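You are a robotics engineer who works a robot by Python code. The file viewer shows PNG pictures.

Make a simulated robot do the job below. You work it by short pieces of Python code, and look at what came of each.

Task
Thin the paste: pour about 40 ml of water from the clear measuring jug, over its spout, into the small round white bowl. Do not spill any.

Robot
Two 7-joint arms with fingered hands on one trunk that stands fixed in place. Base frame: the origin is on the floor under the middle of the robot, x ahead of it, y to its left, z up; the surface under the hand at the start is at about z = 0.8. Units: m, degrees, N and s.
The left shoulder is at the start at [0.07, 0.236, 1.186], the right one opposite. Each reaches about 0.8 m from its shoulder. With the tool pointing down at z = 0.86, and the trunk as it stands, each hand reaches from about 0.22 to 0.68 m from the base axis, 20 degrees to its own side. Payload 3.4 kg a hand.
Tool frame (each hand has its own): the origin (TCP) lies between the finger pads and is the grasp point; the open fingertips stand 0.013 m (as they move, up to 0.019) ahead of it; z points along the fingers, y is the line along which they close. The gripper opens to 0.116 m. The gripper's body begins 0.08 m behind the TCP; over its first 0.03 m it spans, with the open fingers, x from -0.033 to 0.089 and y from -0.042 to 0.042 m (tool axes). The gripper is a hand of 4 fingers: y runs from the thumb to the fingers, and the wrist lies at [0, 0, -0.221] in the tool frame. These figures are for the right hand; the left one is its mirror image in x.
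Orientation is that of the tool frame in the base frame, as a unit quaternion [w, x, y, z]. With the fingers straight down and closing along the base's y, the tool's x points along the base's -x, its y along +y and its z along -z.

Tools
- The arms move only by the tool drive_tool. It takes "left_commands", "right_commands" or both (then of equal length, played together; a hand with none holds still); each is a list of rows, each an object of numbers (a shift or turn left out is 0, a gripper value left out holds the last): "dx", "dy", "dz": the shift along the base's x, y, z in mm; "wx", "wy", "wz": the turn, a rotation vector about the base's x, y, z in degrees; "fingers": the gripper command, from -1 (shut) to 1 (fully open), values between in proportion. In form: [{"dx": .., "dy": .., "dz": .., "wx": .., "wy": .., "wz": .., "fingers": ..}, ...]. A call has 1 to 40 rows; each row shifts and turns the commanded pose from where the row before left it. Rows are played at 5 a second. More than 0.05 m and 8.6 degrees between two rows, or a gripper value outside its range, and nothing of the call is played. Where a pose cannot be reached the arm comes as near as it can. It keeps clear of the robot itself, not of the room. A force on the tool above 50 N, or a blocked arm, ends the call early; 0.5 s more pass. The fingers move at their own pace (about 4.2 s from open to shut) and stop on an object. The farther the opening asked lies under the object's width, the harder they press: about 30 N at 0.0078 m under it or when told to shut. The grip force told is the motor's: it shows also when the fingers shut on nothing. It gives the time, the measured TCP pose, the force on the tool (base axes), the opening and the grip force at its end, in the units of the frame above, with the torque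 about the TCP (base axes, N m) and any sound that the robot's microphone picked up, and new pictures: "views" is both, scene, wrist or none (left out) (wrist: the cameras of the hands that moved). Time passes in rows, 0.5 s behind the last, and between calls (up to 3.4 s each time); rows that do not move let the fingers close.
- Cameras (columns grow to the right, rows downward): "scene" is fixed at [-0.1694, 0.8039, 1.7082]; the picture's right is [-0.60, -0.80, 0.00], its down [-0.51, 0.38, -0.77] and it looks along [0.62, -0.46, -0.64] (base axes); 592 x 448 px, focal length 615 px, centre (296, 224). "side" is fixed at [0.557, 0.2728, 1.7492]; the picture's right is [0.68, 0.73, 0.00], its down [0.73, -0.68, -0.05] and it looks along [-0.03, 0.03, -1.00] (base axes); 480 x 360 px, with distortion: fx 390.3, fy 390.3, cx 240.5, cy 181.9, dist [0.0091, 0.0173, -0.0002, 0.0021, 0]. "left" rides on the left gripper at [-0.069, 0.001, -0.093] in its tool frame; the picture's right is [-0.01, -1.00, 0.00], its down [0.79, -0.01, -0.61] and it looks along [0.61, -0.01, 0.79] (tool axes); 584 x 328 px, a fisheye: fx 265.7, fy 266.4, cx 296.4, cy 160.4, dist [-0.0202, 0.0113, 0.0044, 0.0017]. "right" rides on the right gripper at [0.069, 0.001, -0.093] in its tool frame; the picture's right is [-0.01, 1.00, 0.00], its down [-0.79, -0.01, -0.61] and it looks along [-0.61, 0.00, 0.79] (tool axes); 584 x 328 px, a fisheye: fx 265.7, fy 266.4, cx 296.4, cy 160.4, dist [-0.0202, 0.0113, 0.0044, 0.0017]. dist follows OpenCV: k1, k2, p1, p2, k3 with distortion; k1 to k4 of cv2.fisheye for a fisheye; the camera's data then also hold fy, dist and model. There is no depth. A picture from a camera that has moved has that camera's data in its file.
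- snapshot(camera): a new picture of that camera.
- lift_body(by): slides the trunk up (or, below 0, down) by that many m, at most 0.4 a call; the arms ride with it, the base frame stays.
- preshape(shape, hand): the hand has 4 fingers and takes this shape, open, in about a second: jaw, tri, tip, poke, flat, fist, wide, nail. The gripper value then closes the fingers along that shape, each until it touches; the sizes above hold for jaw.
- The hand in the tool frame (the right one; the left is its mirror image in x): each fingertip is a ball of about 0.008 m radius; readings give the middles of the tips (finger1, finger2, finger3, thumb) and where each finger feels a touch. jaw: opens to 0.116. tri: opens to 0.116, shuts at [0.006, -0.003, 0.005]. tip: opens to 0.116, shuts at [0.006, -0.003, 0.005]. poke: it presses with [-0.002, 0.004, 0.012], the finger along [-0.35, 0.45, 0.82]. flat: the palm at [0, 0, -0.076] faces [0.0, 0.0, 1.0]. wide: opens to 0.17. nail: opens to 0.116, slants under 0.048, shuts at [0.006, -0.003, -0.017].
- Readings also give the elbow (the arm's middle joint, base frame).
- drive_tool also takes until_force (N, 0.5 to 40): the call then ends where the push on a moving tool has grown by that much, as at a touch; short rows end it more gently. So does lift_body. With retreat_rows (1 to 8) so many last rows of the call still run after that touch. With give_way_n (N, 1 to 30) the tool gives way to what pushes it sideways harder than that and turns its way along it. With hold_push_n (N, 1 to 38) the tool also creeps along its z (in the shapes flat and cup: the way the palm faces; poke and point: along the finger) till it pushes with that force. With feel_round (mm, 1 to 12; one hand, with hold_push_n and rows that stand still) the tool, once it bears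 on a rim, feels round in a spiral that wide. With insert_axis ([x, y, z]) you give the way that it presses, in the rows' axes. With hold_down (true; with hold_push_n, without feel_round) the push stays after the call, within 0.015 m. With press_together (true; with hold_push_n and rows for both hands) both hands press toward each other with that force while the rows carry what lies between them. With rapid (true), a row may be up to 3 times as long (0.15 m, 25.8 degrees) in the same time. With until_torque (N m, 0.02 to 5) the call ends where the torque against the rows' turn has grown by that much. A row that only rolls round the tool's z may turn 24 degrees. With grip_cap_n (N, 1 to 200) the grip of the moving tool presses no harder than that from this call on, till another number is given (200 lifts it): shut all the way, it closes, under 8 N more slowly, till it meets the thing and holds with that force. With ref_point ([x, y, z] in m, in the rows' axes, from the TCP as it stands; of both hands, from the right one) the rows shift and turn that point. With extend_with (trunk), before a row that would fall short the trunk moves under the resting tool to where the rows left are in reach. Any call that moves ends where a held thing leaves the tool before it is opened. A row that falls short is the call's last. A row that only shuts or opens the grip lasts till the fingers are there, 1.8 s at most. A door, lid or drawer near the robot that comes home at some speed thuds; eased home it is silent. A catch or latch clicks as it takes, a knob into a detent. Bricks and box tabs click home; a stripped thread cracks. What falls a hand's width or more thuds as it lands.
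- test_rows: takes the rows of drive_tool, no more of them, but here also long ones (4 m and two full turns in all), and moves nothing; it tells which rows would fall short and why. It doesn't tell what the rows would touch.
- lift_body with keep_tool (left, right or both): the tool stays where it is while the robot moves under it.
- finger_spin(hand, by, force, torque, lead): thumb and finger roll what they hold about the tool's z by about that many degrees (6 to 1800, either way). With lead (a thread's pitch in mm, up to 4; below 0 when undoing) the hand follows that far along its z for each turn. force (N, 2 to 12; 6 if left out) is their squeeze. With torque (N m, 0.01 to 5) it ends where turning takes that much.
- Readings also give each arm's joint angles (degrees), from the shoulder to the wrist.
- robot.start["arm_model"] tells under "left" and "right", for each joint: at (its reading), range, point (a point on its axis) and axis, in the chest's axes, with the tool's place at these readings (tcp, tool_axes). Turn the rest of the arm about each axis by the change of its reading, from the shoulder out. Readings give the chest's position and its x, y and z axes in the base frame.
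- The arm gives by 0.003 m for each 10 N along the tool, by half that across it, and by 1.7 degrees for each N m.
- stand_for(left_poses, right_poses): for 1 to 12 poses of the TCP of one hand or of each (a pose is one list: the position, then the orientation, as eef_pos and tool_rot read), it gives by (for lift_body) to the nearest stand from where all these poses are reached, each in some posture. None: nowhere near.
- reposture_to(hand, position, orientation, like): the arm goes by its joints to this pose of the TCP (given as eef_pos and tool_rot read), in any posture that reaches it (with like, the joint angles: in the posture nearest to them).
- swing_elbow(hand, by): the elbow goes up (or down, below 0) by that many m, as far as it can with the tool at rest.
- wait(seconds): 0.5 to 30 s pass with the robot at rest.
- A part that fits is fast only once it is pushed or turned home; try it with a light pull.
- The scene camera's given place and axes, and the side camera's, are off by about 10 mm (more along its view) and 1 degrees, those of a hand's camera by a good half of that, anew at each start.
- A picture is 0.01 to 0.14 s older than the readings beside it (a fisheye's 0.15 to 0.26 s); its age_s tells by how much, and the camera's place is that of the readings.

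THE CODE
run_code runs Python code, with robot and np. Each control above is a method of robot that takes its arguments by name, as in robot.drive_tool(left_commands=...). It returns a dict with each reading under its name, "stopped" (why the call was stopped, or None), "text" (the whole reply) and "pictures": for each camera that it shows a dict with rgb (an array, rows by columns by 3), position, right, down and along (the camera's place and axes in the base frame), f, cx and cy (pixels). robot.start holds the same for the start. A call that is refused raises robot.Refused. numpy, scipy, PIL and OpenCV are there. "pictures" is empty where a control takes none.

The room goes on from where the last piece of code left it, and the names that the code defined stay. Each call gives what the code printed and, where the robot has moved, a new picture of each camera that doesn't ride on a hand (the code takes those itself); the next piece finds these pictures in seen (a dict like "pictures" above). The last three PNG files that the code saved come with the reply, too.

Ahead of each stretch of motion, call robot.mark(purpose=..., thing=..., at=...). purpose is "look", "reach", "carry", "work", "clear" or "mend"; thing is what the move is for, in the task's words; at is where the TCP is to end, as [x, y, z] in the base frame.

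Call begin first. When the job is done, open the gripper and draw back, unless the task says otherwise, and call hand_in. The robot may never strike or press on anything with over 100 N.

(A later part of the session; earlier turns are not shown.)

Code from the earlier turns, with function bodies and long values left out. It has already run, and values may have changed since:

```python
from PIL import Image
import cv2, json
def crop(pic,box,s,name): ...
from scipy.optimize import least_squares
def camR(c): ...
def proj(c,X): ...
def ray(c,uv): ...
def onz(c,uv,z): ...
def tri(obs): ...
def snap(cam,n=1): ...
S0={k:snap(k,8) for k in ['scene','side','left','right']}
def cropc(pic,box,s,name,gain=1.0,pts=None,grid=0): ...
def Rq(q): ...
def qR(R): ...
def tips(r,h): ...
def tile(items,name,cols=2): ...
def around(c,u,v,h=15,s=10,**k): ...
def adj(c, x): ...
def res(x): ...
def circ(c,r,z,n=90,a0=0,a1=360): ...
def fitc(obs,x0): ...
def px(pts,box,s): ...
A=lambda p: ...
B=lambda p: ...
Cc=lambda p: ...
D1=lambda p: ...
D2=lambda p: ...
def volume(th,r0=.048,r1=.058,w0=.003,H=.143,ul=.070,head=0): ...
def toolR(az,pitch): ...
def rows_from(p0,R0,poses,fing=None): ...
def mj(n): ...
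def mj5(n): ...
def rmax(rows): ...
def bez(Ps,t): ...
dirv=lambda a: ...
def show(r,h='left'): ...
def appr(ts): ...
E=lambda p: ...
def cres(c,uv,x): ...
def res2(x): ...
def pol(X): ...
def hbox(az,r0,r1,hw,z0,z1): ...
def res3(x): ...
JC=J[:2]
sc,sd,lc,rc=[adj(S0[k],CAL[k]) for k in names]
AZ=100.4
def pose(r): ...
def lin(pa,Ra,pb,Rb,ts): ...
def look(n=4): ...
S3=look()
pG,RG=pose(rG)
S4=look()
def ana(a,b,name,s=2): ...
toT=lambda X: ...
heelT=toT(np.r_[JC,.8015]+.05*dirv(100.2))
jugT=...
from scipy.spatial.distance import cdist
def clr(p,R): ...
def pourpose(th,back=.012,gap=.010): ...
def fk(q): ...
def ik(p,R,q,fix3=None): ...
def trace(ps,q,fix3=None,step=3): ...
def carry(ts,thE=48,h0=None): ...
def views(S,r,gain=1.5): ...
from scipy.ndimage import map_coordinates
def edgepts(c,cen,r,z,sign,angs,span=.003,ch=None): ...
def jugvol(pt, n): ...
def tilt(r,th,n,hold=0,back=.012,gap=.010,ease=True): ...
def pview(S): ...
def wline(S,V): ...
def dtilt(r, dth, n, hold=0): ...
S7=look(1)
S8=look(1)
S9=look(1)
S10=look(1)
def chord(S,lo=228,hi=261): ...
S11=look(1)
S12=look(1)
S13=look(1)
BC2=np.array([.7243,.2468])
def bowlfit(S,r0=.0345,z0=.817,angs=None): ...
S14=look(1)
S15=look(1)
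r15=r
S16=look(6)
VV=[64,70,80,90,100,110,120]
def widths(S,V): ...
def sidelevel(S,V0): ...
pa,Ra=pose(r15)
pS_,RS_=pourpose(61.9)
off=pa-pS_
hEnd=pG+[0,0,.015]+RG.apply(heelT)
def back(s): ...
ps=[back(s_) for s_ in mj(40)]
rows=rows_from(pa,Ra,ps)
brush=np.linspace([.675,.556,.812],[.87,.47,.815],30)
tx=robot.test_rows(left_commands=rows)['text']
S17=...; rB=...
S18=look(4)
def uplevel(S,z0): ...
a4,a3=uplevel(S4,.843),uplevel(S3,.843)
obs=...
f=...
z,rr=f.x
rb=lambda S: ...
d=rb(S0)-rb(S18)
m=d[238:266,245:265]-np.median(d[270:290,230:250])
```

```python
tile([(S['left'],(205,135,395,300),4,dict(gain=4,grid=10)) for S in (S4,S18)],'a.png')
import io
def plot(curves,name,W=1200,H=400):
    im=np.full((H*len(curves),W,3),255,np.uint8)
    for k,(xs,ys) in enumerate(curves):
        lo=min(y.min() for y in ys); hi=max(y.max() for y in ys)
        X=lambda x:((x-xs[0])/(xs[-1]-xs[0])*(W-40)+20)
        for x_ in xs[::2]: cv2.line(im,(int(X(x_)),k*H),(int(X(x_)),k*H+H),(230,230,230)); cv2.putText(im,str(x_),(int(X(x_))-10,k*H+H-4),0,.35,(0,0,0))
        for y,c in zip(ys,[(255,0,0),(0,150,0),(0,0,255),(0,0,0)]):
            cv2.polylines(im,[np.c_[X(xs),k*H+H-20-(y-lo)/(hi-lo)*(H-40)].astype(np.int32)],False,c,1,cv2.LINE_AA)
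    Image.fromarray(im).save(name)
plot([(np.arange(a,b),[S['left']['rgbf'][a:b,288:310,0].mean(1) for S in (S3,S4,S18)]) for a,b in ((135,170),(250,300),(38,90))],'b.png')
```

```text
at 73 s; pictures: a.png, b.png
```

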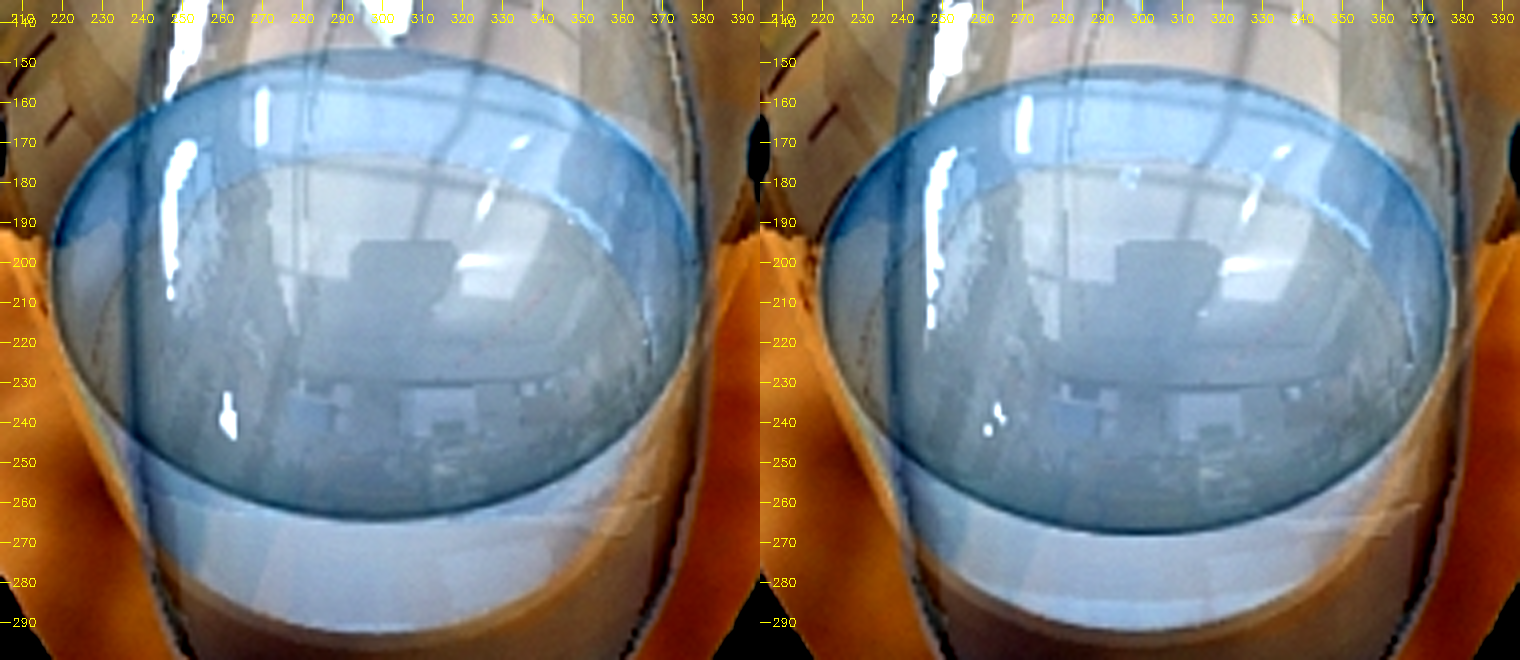

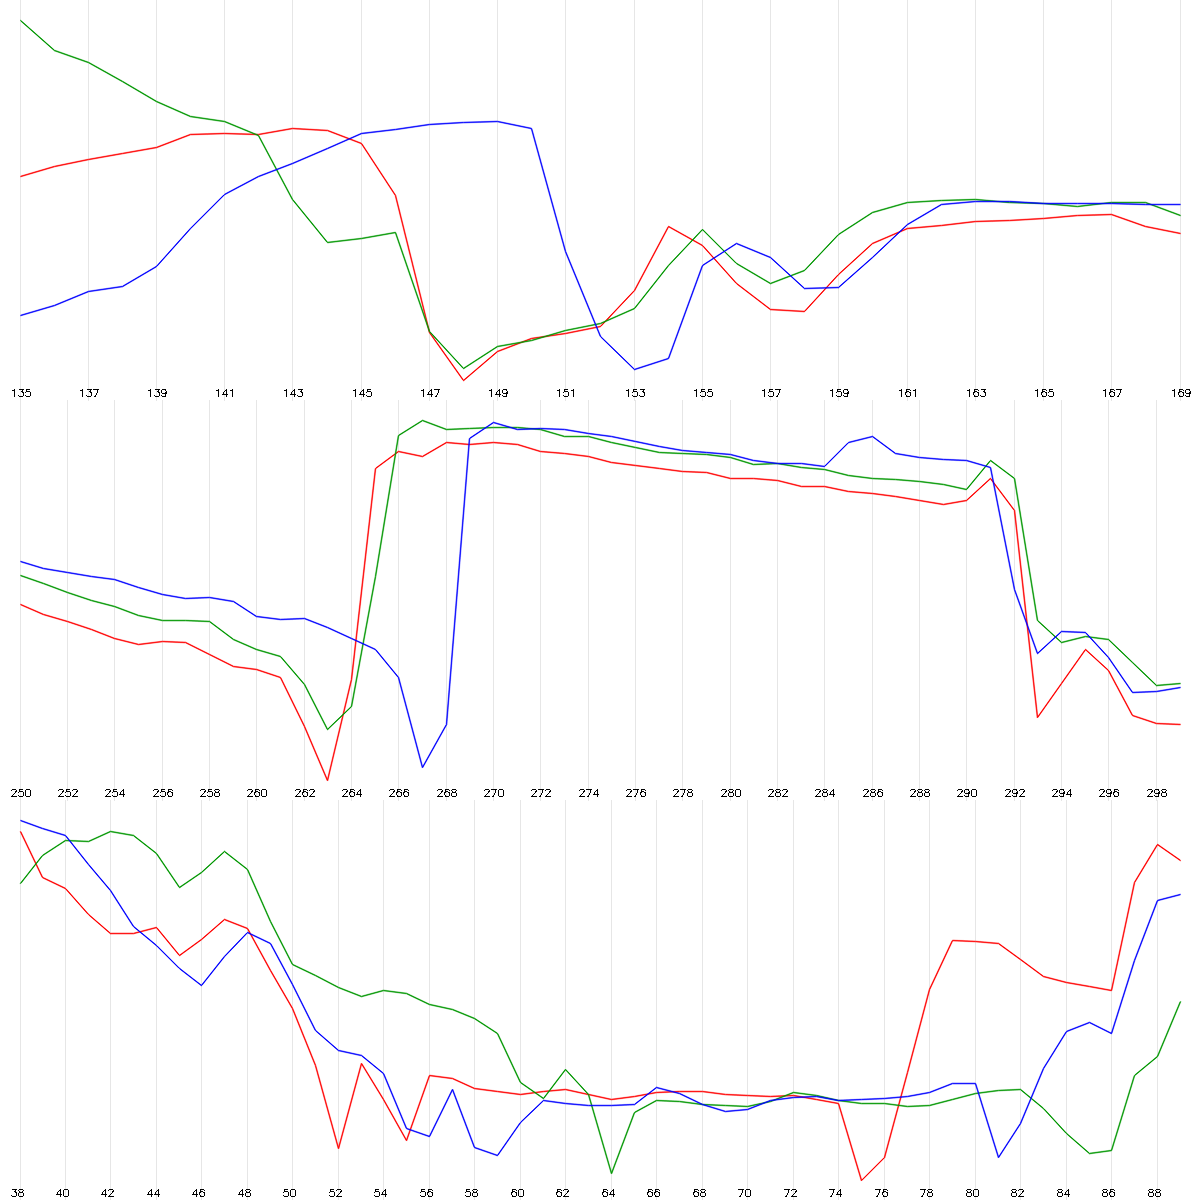

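```python
pa,Ra=pose(rB)
robot.mark(purpose='carry',thing='clear measuring jug',at=pG.tolist())
rows=[dict(dz=-float(v)) for v in np.diff(np.r_[0,mj(8)])*17.0]
r=robot.drive_tool(left_commands=rows,until_force=4.0); show(r); rD=r
S19=look(6)
print(uplevel(S3,.843),uplevel(S19,.838))
tile([(S['scene'],(145,280,250,400),7,dict(gain=2.5,grid=10)) for S in (S3,S19)],'a.png')
plot([(np.arange(a,b),[S[k]['rgbf'][a:b,u0:u1,0].mean(1) for S in (S3,S19)]) for k,a,b,u0,u1 in (('scene',322,346,195,203),('scene',368,396,189,197),('left',250,300,288,310))],'b.png')
```

```text
t 75.0 stopped stopped in row 8 (left hand): the force on the tool changed by as much as was asked; the commanded pose now lies on the row's line, as far along as the tool got
  eef_pos [0.49, 0.5073, 0.8925]
  tool_rot [-0.45, 0.546, -0.456, -0.54]
  ft_force [0.6, -0.2, -1.9]
  wrist_torque [-0.05, 0.03, 0.03]
  gripper_width 0.1036
  finger_force 29.9
  fingertips [[-0.0191, 0.0584, 0.0051], [0.0191, 0.0565, 0.0051], [0.0196, -0.0572, 0.0051], [-0.018, -0.0592, 0.0051]]
  joint angles [73.0, 29.2, -124.5, 52.9, -140.8, 112.9, 48.0]
  elbow [0.3027, 0.3518, 1.0973]
  az,pitch,roll [100.327    0.6847   0.0619]
[0.8427 0.8405] [0.8387 0.8368]
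at 75 s; pictures: scene, side, a.png, b.png
```

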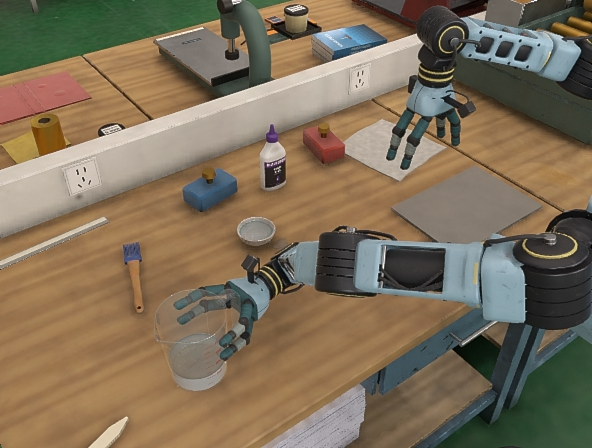

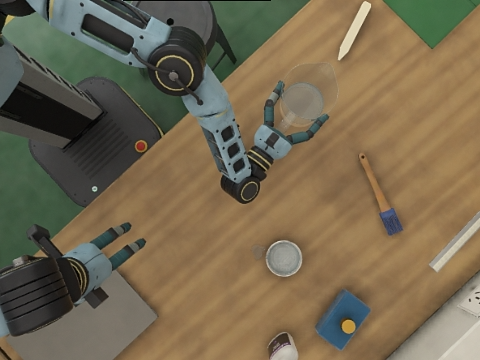

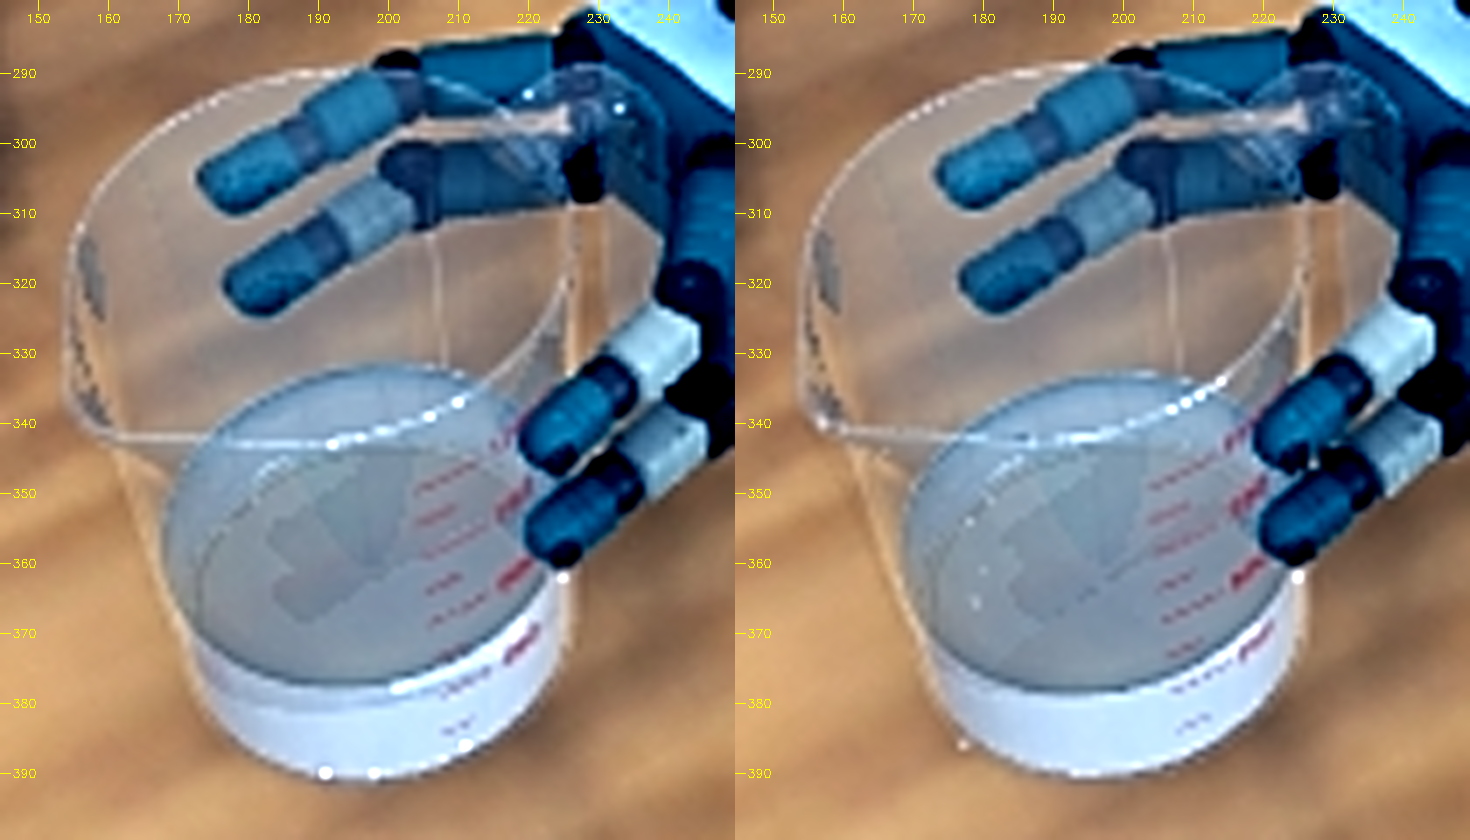

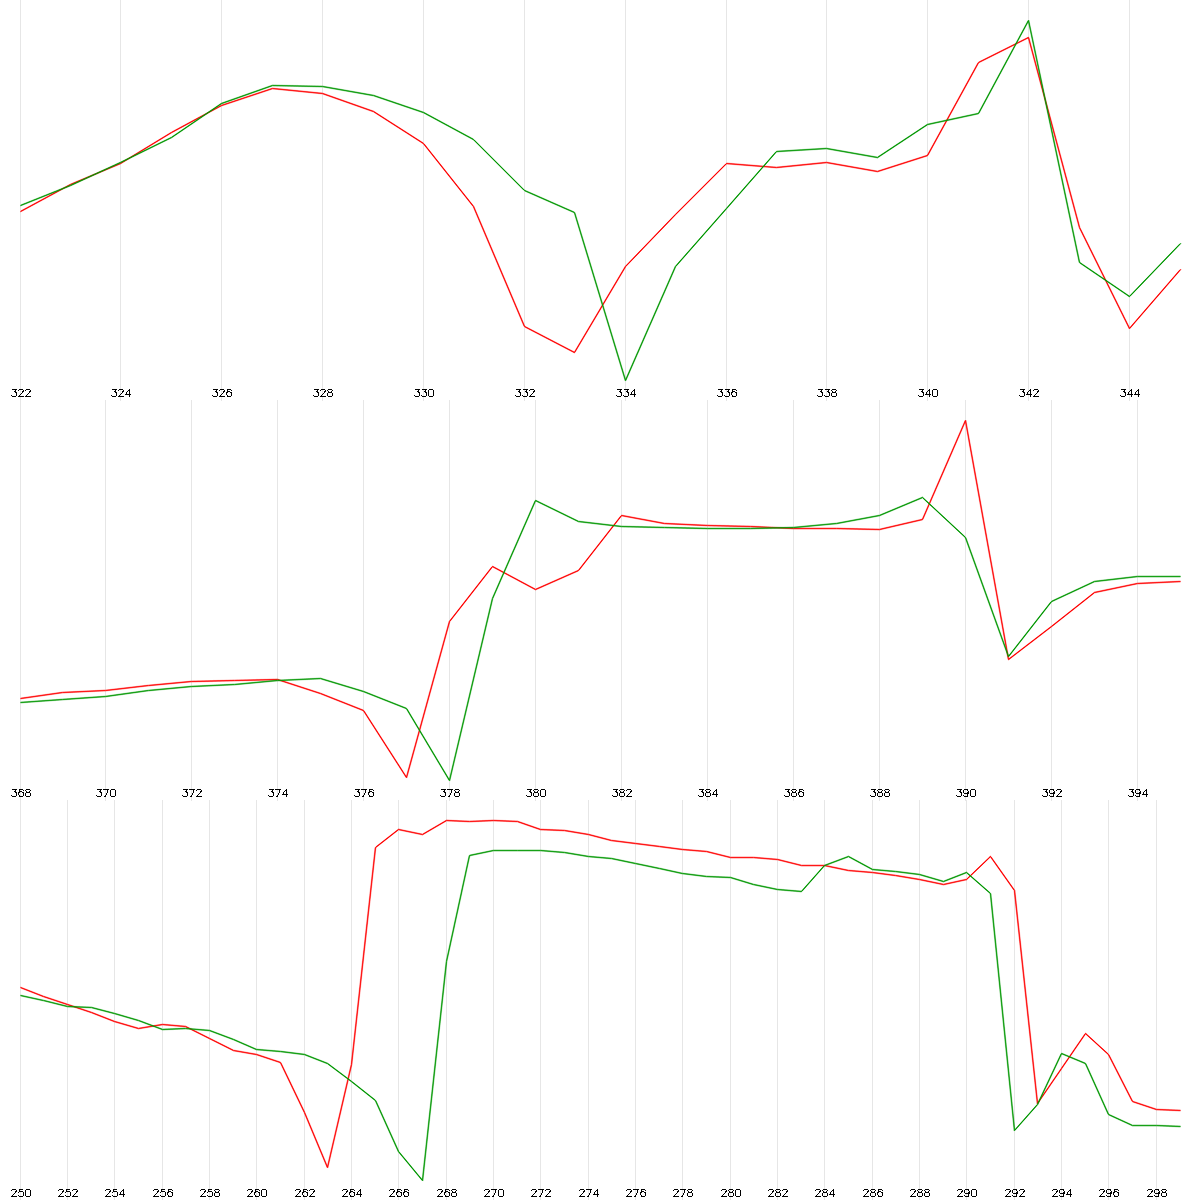

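```python
pa,Ra=pose(rD); pe=np.array([.485,.385,.945])
ps=[(bez([pa,pa-.06*dirv(AZ),pa-.10*dirv(AZ)+[0,0,.02],pe],t),toolR(100.3-18*t**2.5,.7+12*t**2.5)) for t in mj(14)]
fo=np.concatenate([np.r_[np.linspace([sx*.019,sy*.066,.005],[sx*.019,sy*.056,-.042],8),np.linspace([sx*.019,sy*.056,-.042],[sx*.019,sy*.026,-.076],8)] for sx in(-1,1) for sy in (-1,1)])
jw=np.r_[pa+Ra.apply(jugT),np.concatenate(hbox(-79.6,.090,.096,.010,.832,.935))]
print([round(cdist(p+R.apply(fo),jw).min()-.008,3) for p,R in ps])
rows=[dict(fingers=1.0)]*2+rows_from(pa,Ra,ps)
tx=robot.test_rows(left_commands=rows)['text']; print(tx)
if tx.startswith('every row'):
    robot.mark(purpose='clear',thing='clear measuring jug',at=pe.tolist())
    r=robot.drive_tool(left_commands=rows[:2]); print(r['left_gripper_width'],r['stopped'])
    if r['left_gripper_width']>.112:
        r=robot.drive_tool(left_commands=rows[2:]); print(r['text'])
    S20=look(6)
    tile([(S0['scene'],(140,205,300,400),4,dict(gain=1.5)),(S20['scene'],(140,205,300,400),4,dict(gain=1.5))],'a.png')
    plot([(np.arange(a,b),[S[k]['rgbf'][a:b,u0:u1,0].mean(1) for S in (S0,S20)]) for k,a,b,u0,u1 in (('scene',322,346,195,203),('scene',368,396,189,197))],'b.png')
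    print(np.diff(proj(sc,[np.r_[JC,.844],np.r_[JC,.839]]),axis=0))
```

```text
[np.float64(0.004), np.float64(0.006), np.float64(0.011), np.float64(0.018), np.float64(0.027), np.float64(0.036), np.float64(0.044), np.float64(0.045), np.float64(0.046), np.float64(0.049), np.float64(0.054), np.float64(0.058), np.float64(0.061), np.float64(0.062)]
every row is in reach
left fingertips at the last pose, as now bent (base frame): [[0.428, 0.4, 0.962], [0.43, 0.392, 0.925], [0.542, 0.377, 0.925], [0.545, 0.385, 0.962]]
0.1158 None
t: 79.7
left_eef_pos: [0.4844, 0.3831, 0.9457]
left_tool_rot: [0.47, -0.515, 0.587, 0.412]
left_ft_force: [-0.1, -0.9, -0.2]
left_wrist_torque: [0.0, 0.01, 0.02]
left_gripper_width: 0.1158
left_finger_force: 0.0
left_shape: jaw
left_fingertips: [[-0.019, 0.0658, 0.0056], [0.0191, 0.0655, 0.004], [0.0185, -0.0659, 0.0057], [-0.0195, -0.0661, 0.0053]]
left_joint angles: [98.5, 28.1, -137.6, 94.6, -123.9, 114.5, 61.8]
left_elbow: [0.3245, 0.3468, 1.2002]
right_eef_pos: [0.4736, 0.025, 1.0894]
right_tool_rot: [-0.001, 0.0, 1.0, -0.001]
right_ft_force: [-1.0, 0.4, 0.2]
right_wrist_torque: [0.0, 0.0, 0.0]
right_gripper_width: 0.1156
right_finger_force: 0.0
right_shape: jaw
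right_fingertips: [[0.019, 0.0652, 0.0048], [-0.0199, 0.0669, 0.0049], [-0.0188, -0.0653, 0.005], [0.0194, -0.0665, 0.0049]]
right_joint angles: [96.3, 6.1, -74.9, 74.7, -88.0, 106.8, 159.7]
right_elbow: [0.3416, -0.2379, 1.2238]
left joints allow a turn about the tool's z of: [230.0, -110.0]
trunk travel left (down, up): [-0.693, 0.247]
chest position: [0.0042, 0.0012, 1.1867]
chest axes: [[1.0, 0.0, -0.0033], [0.0, 1.0, -0.0008], [0.0033, 0.0008, 1.0]]
[[0.2881 1.8011]]
at 80 s; pictures: scene, side, a.png, b.png
```

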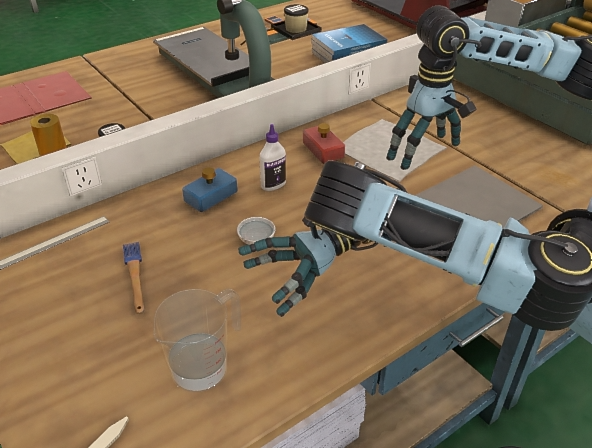

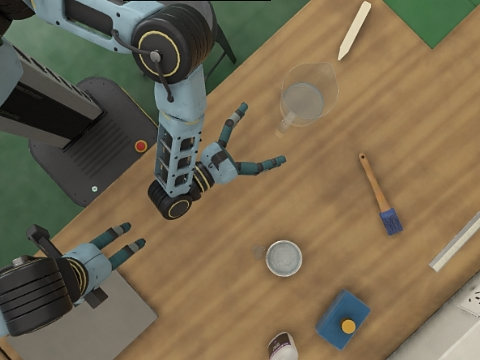

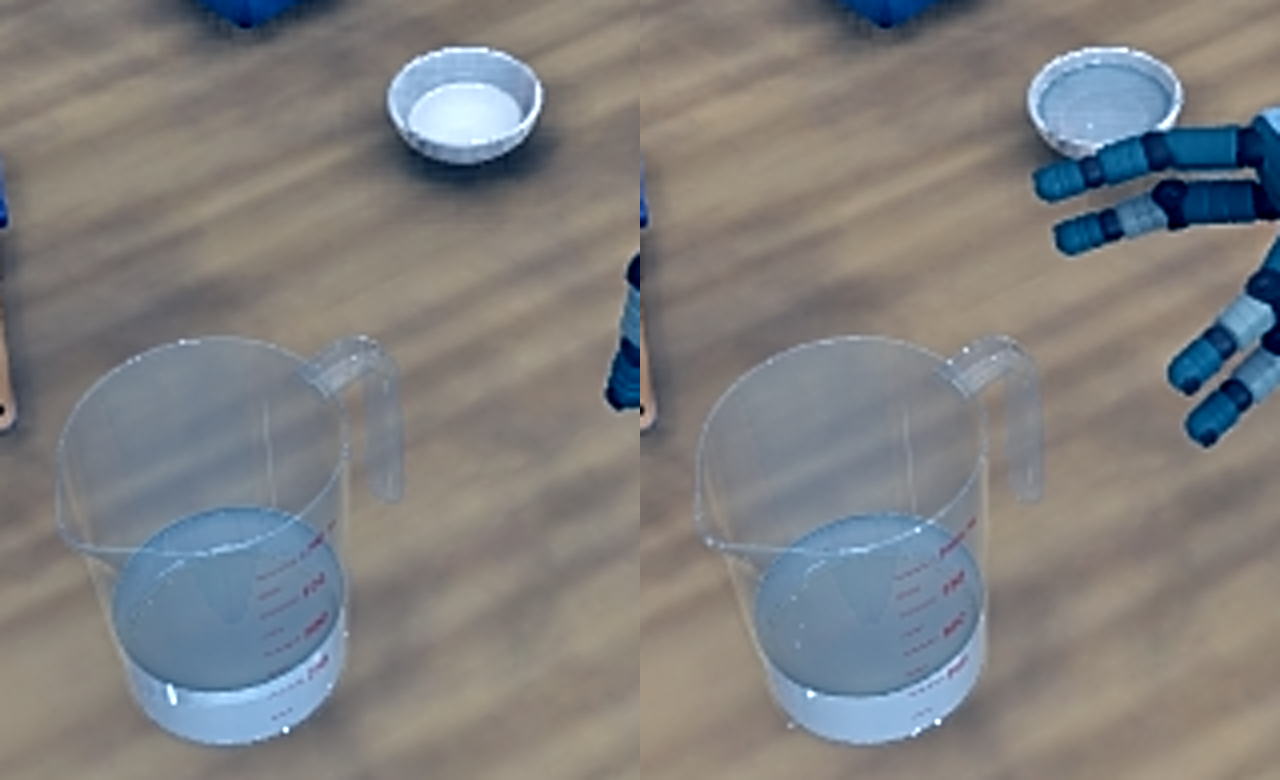

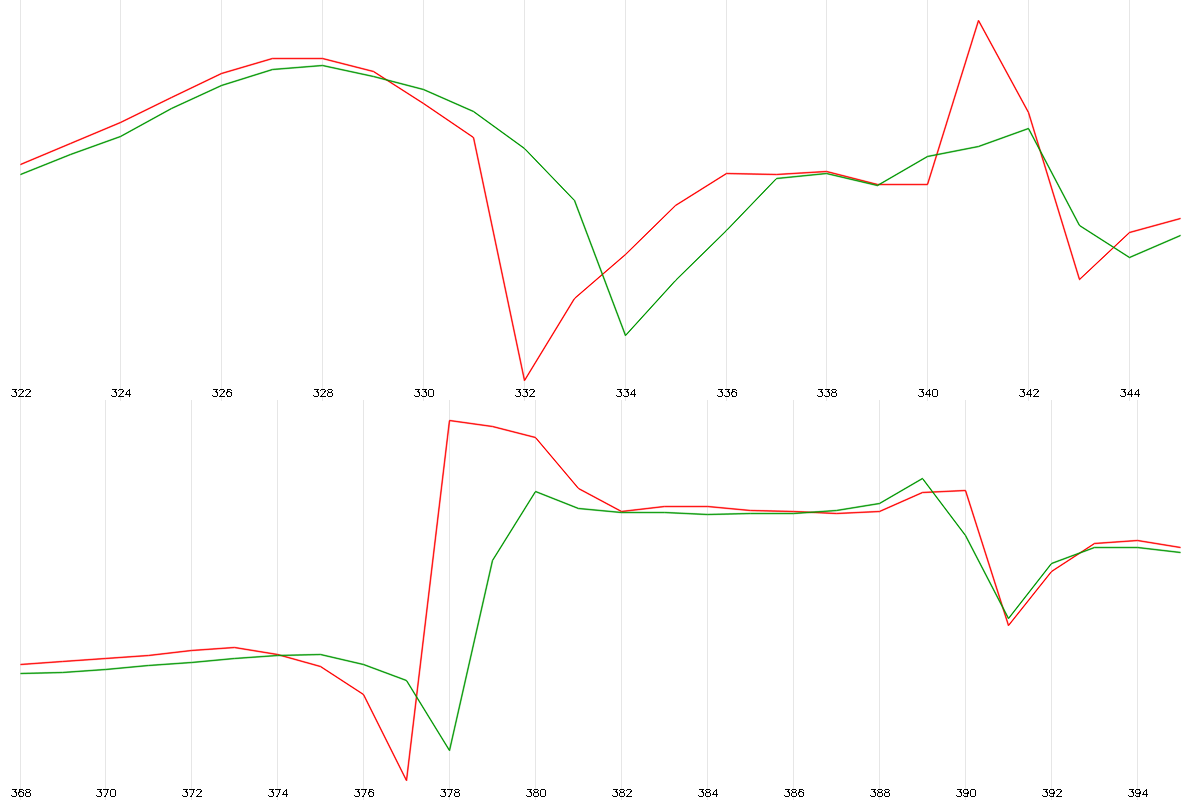

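Request:
hand_in()

```text
Handed in.
```

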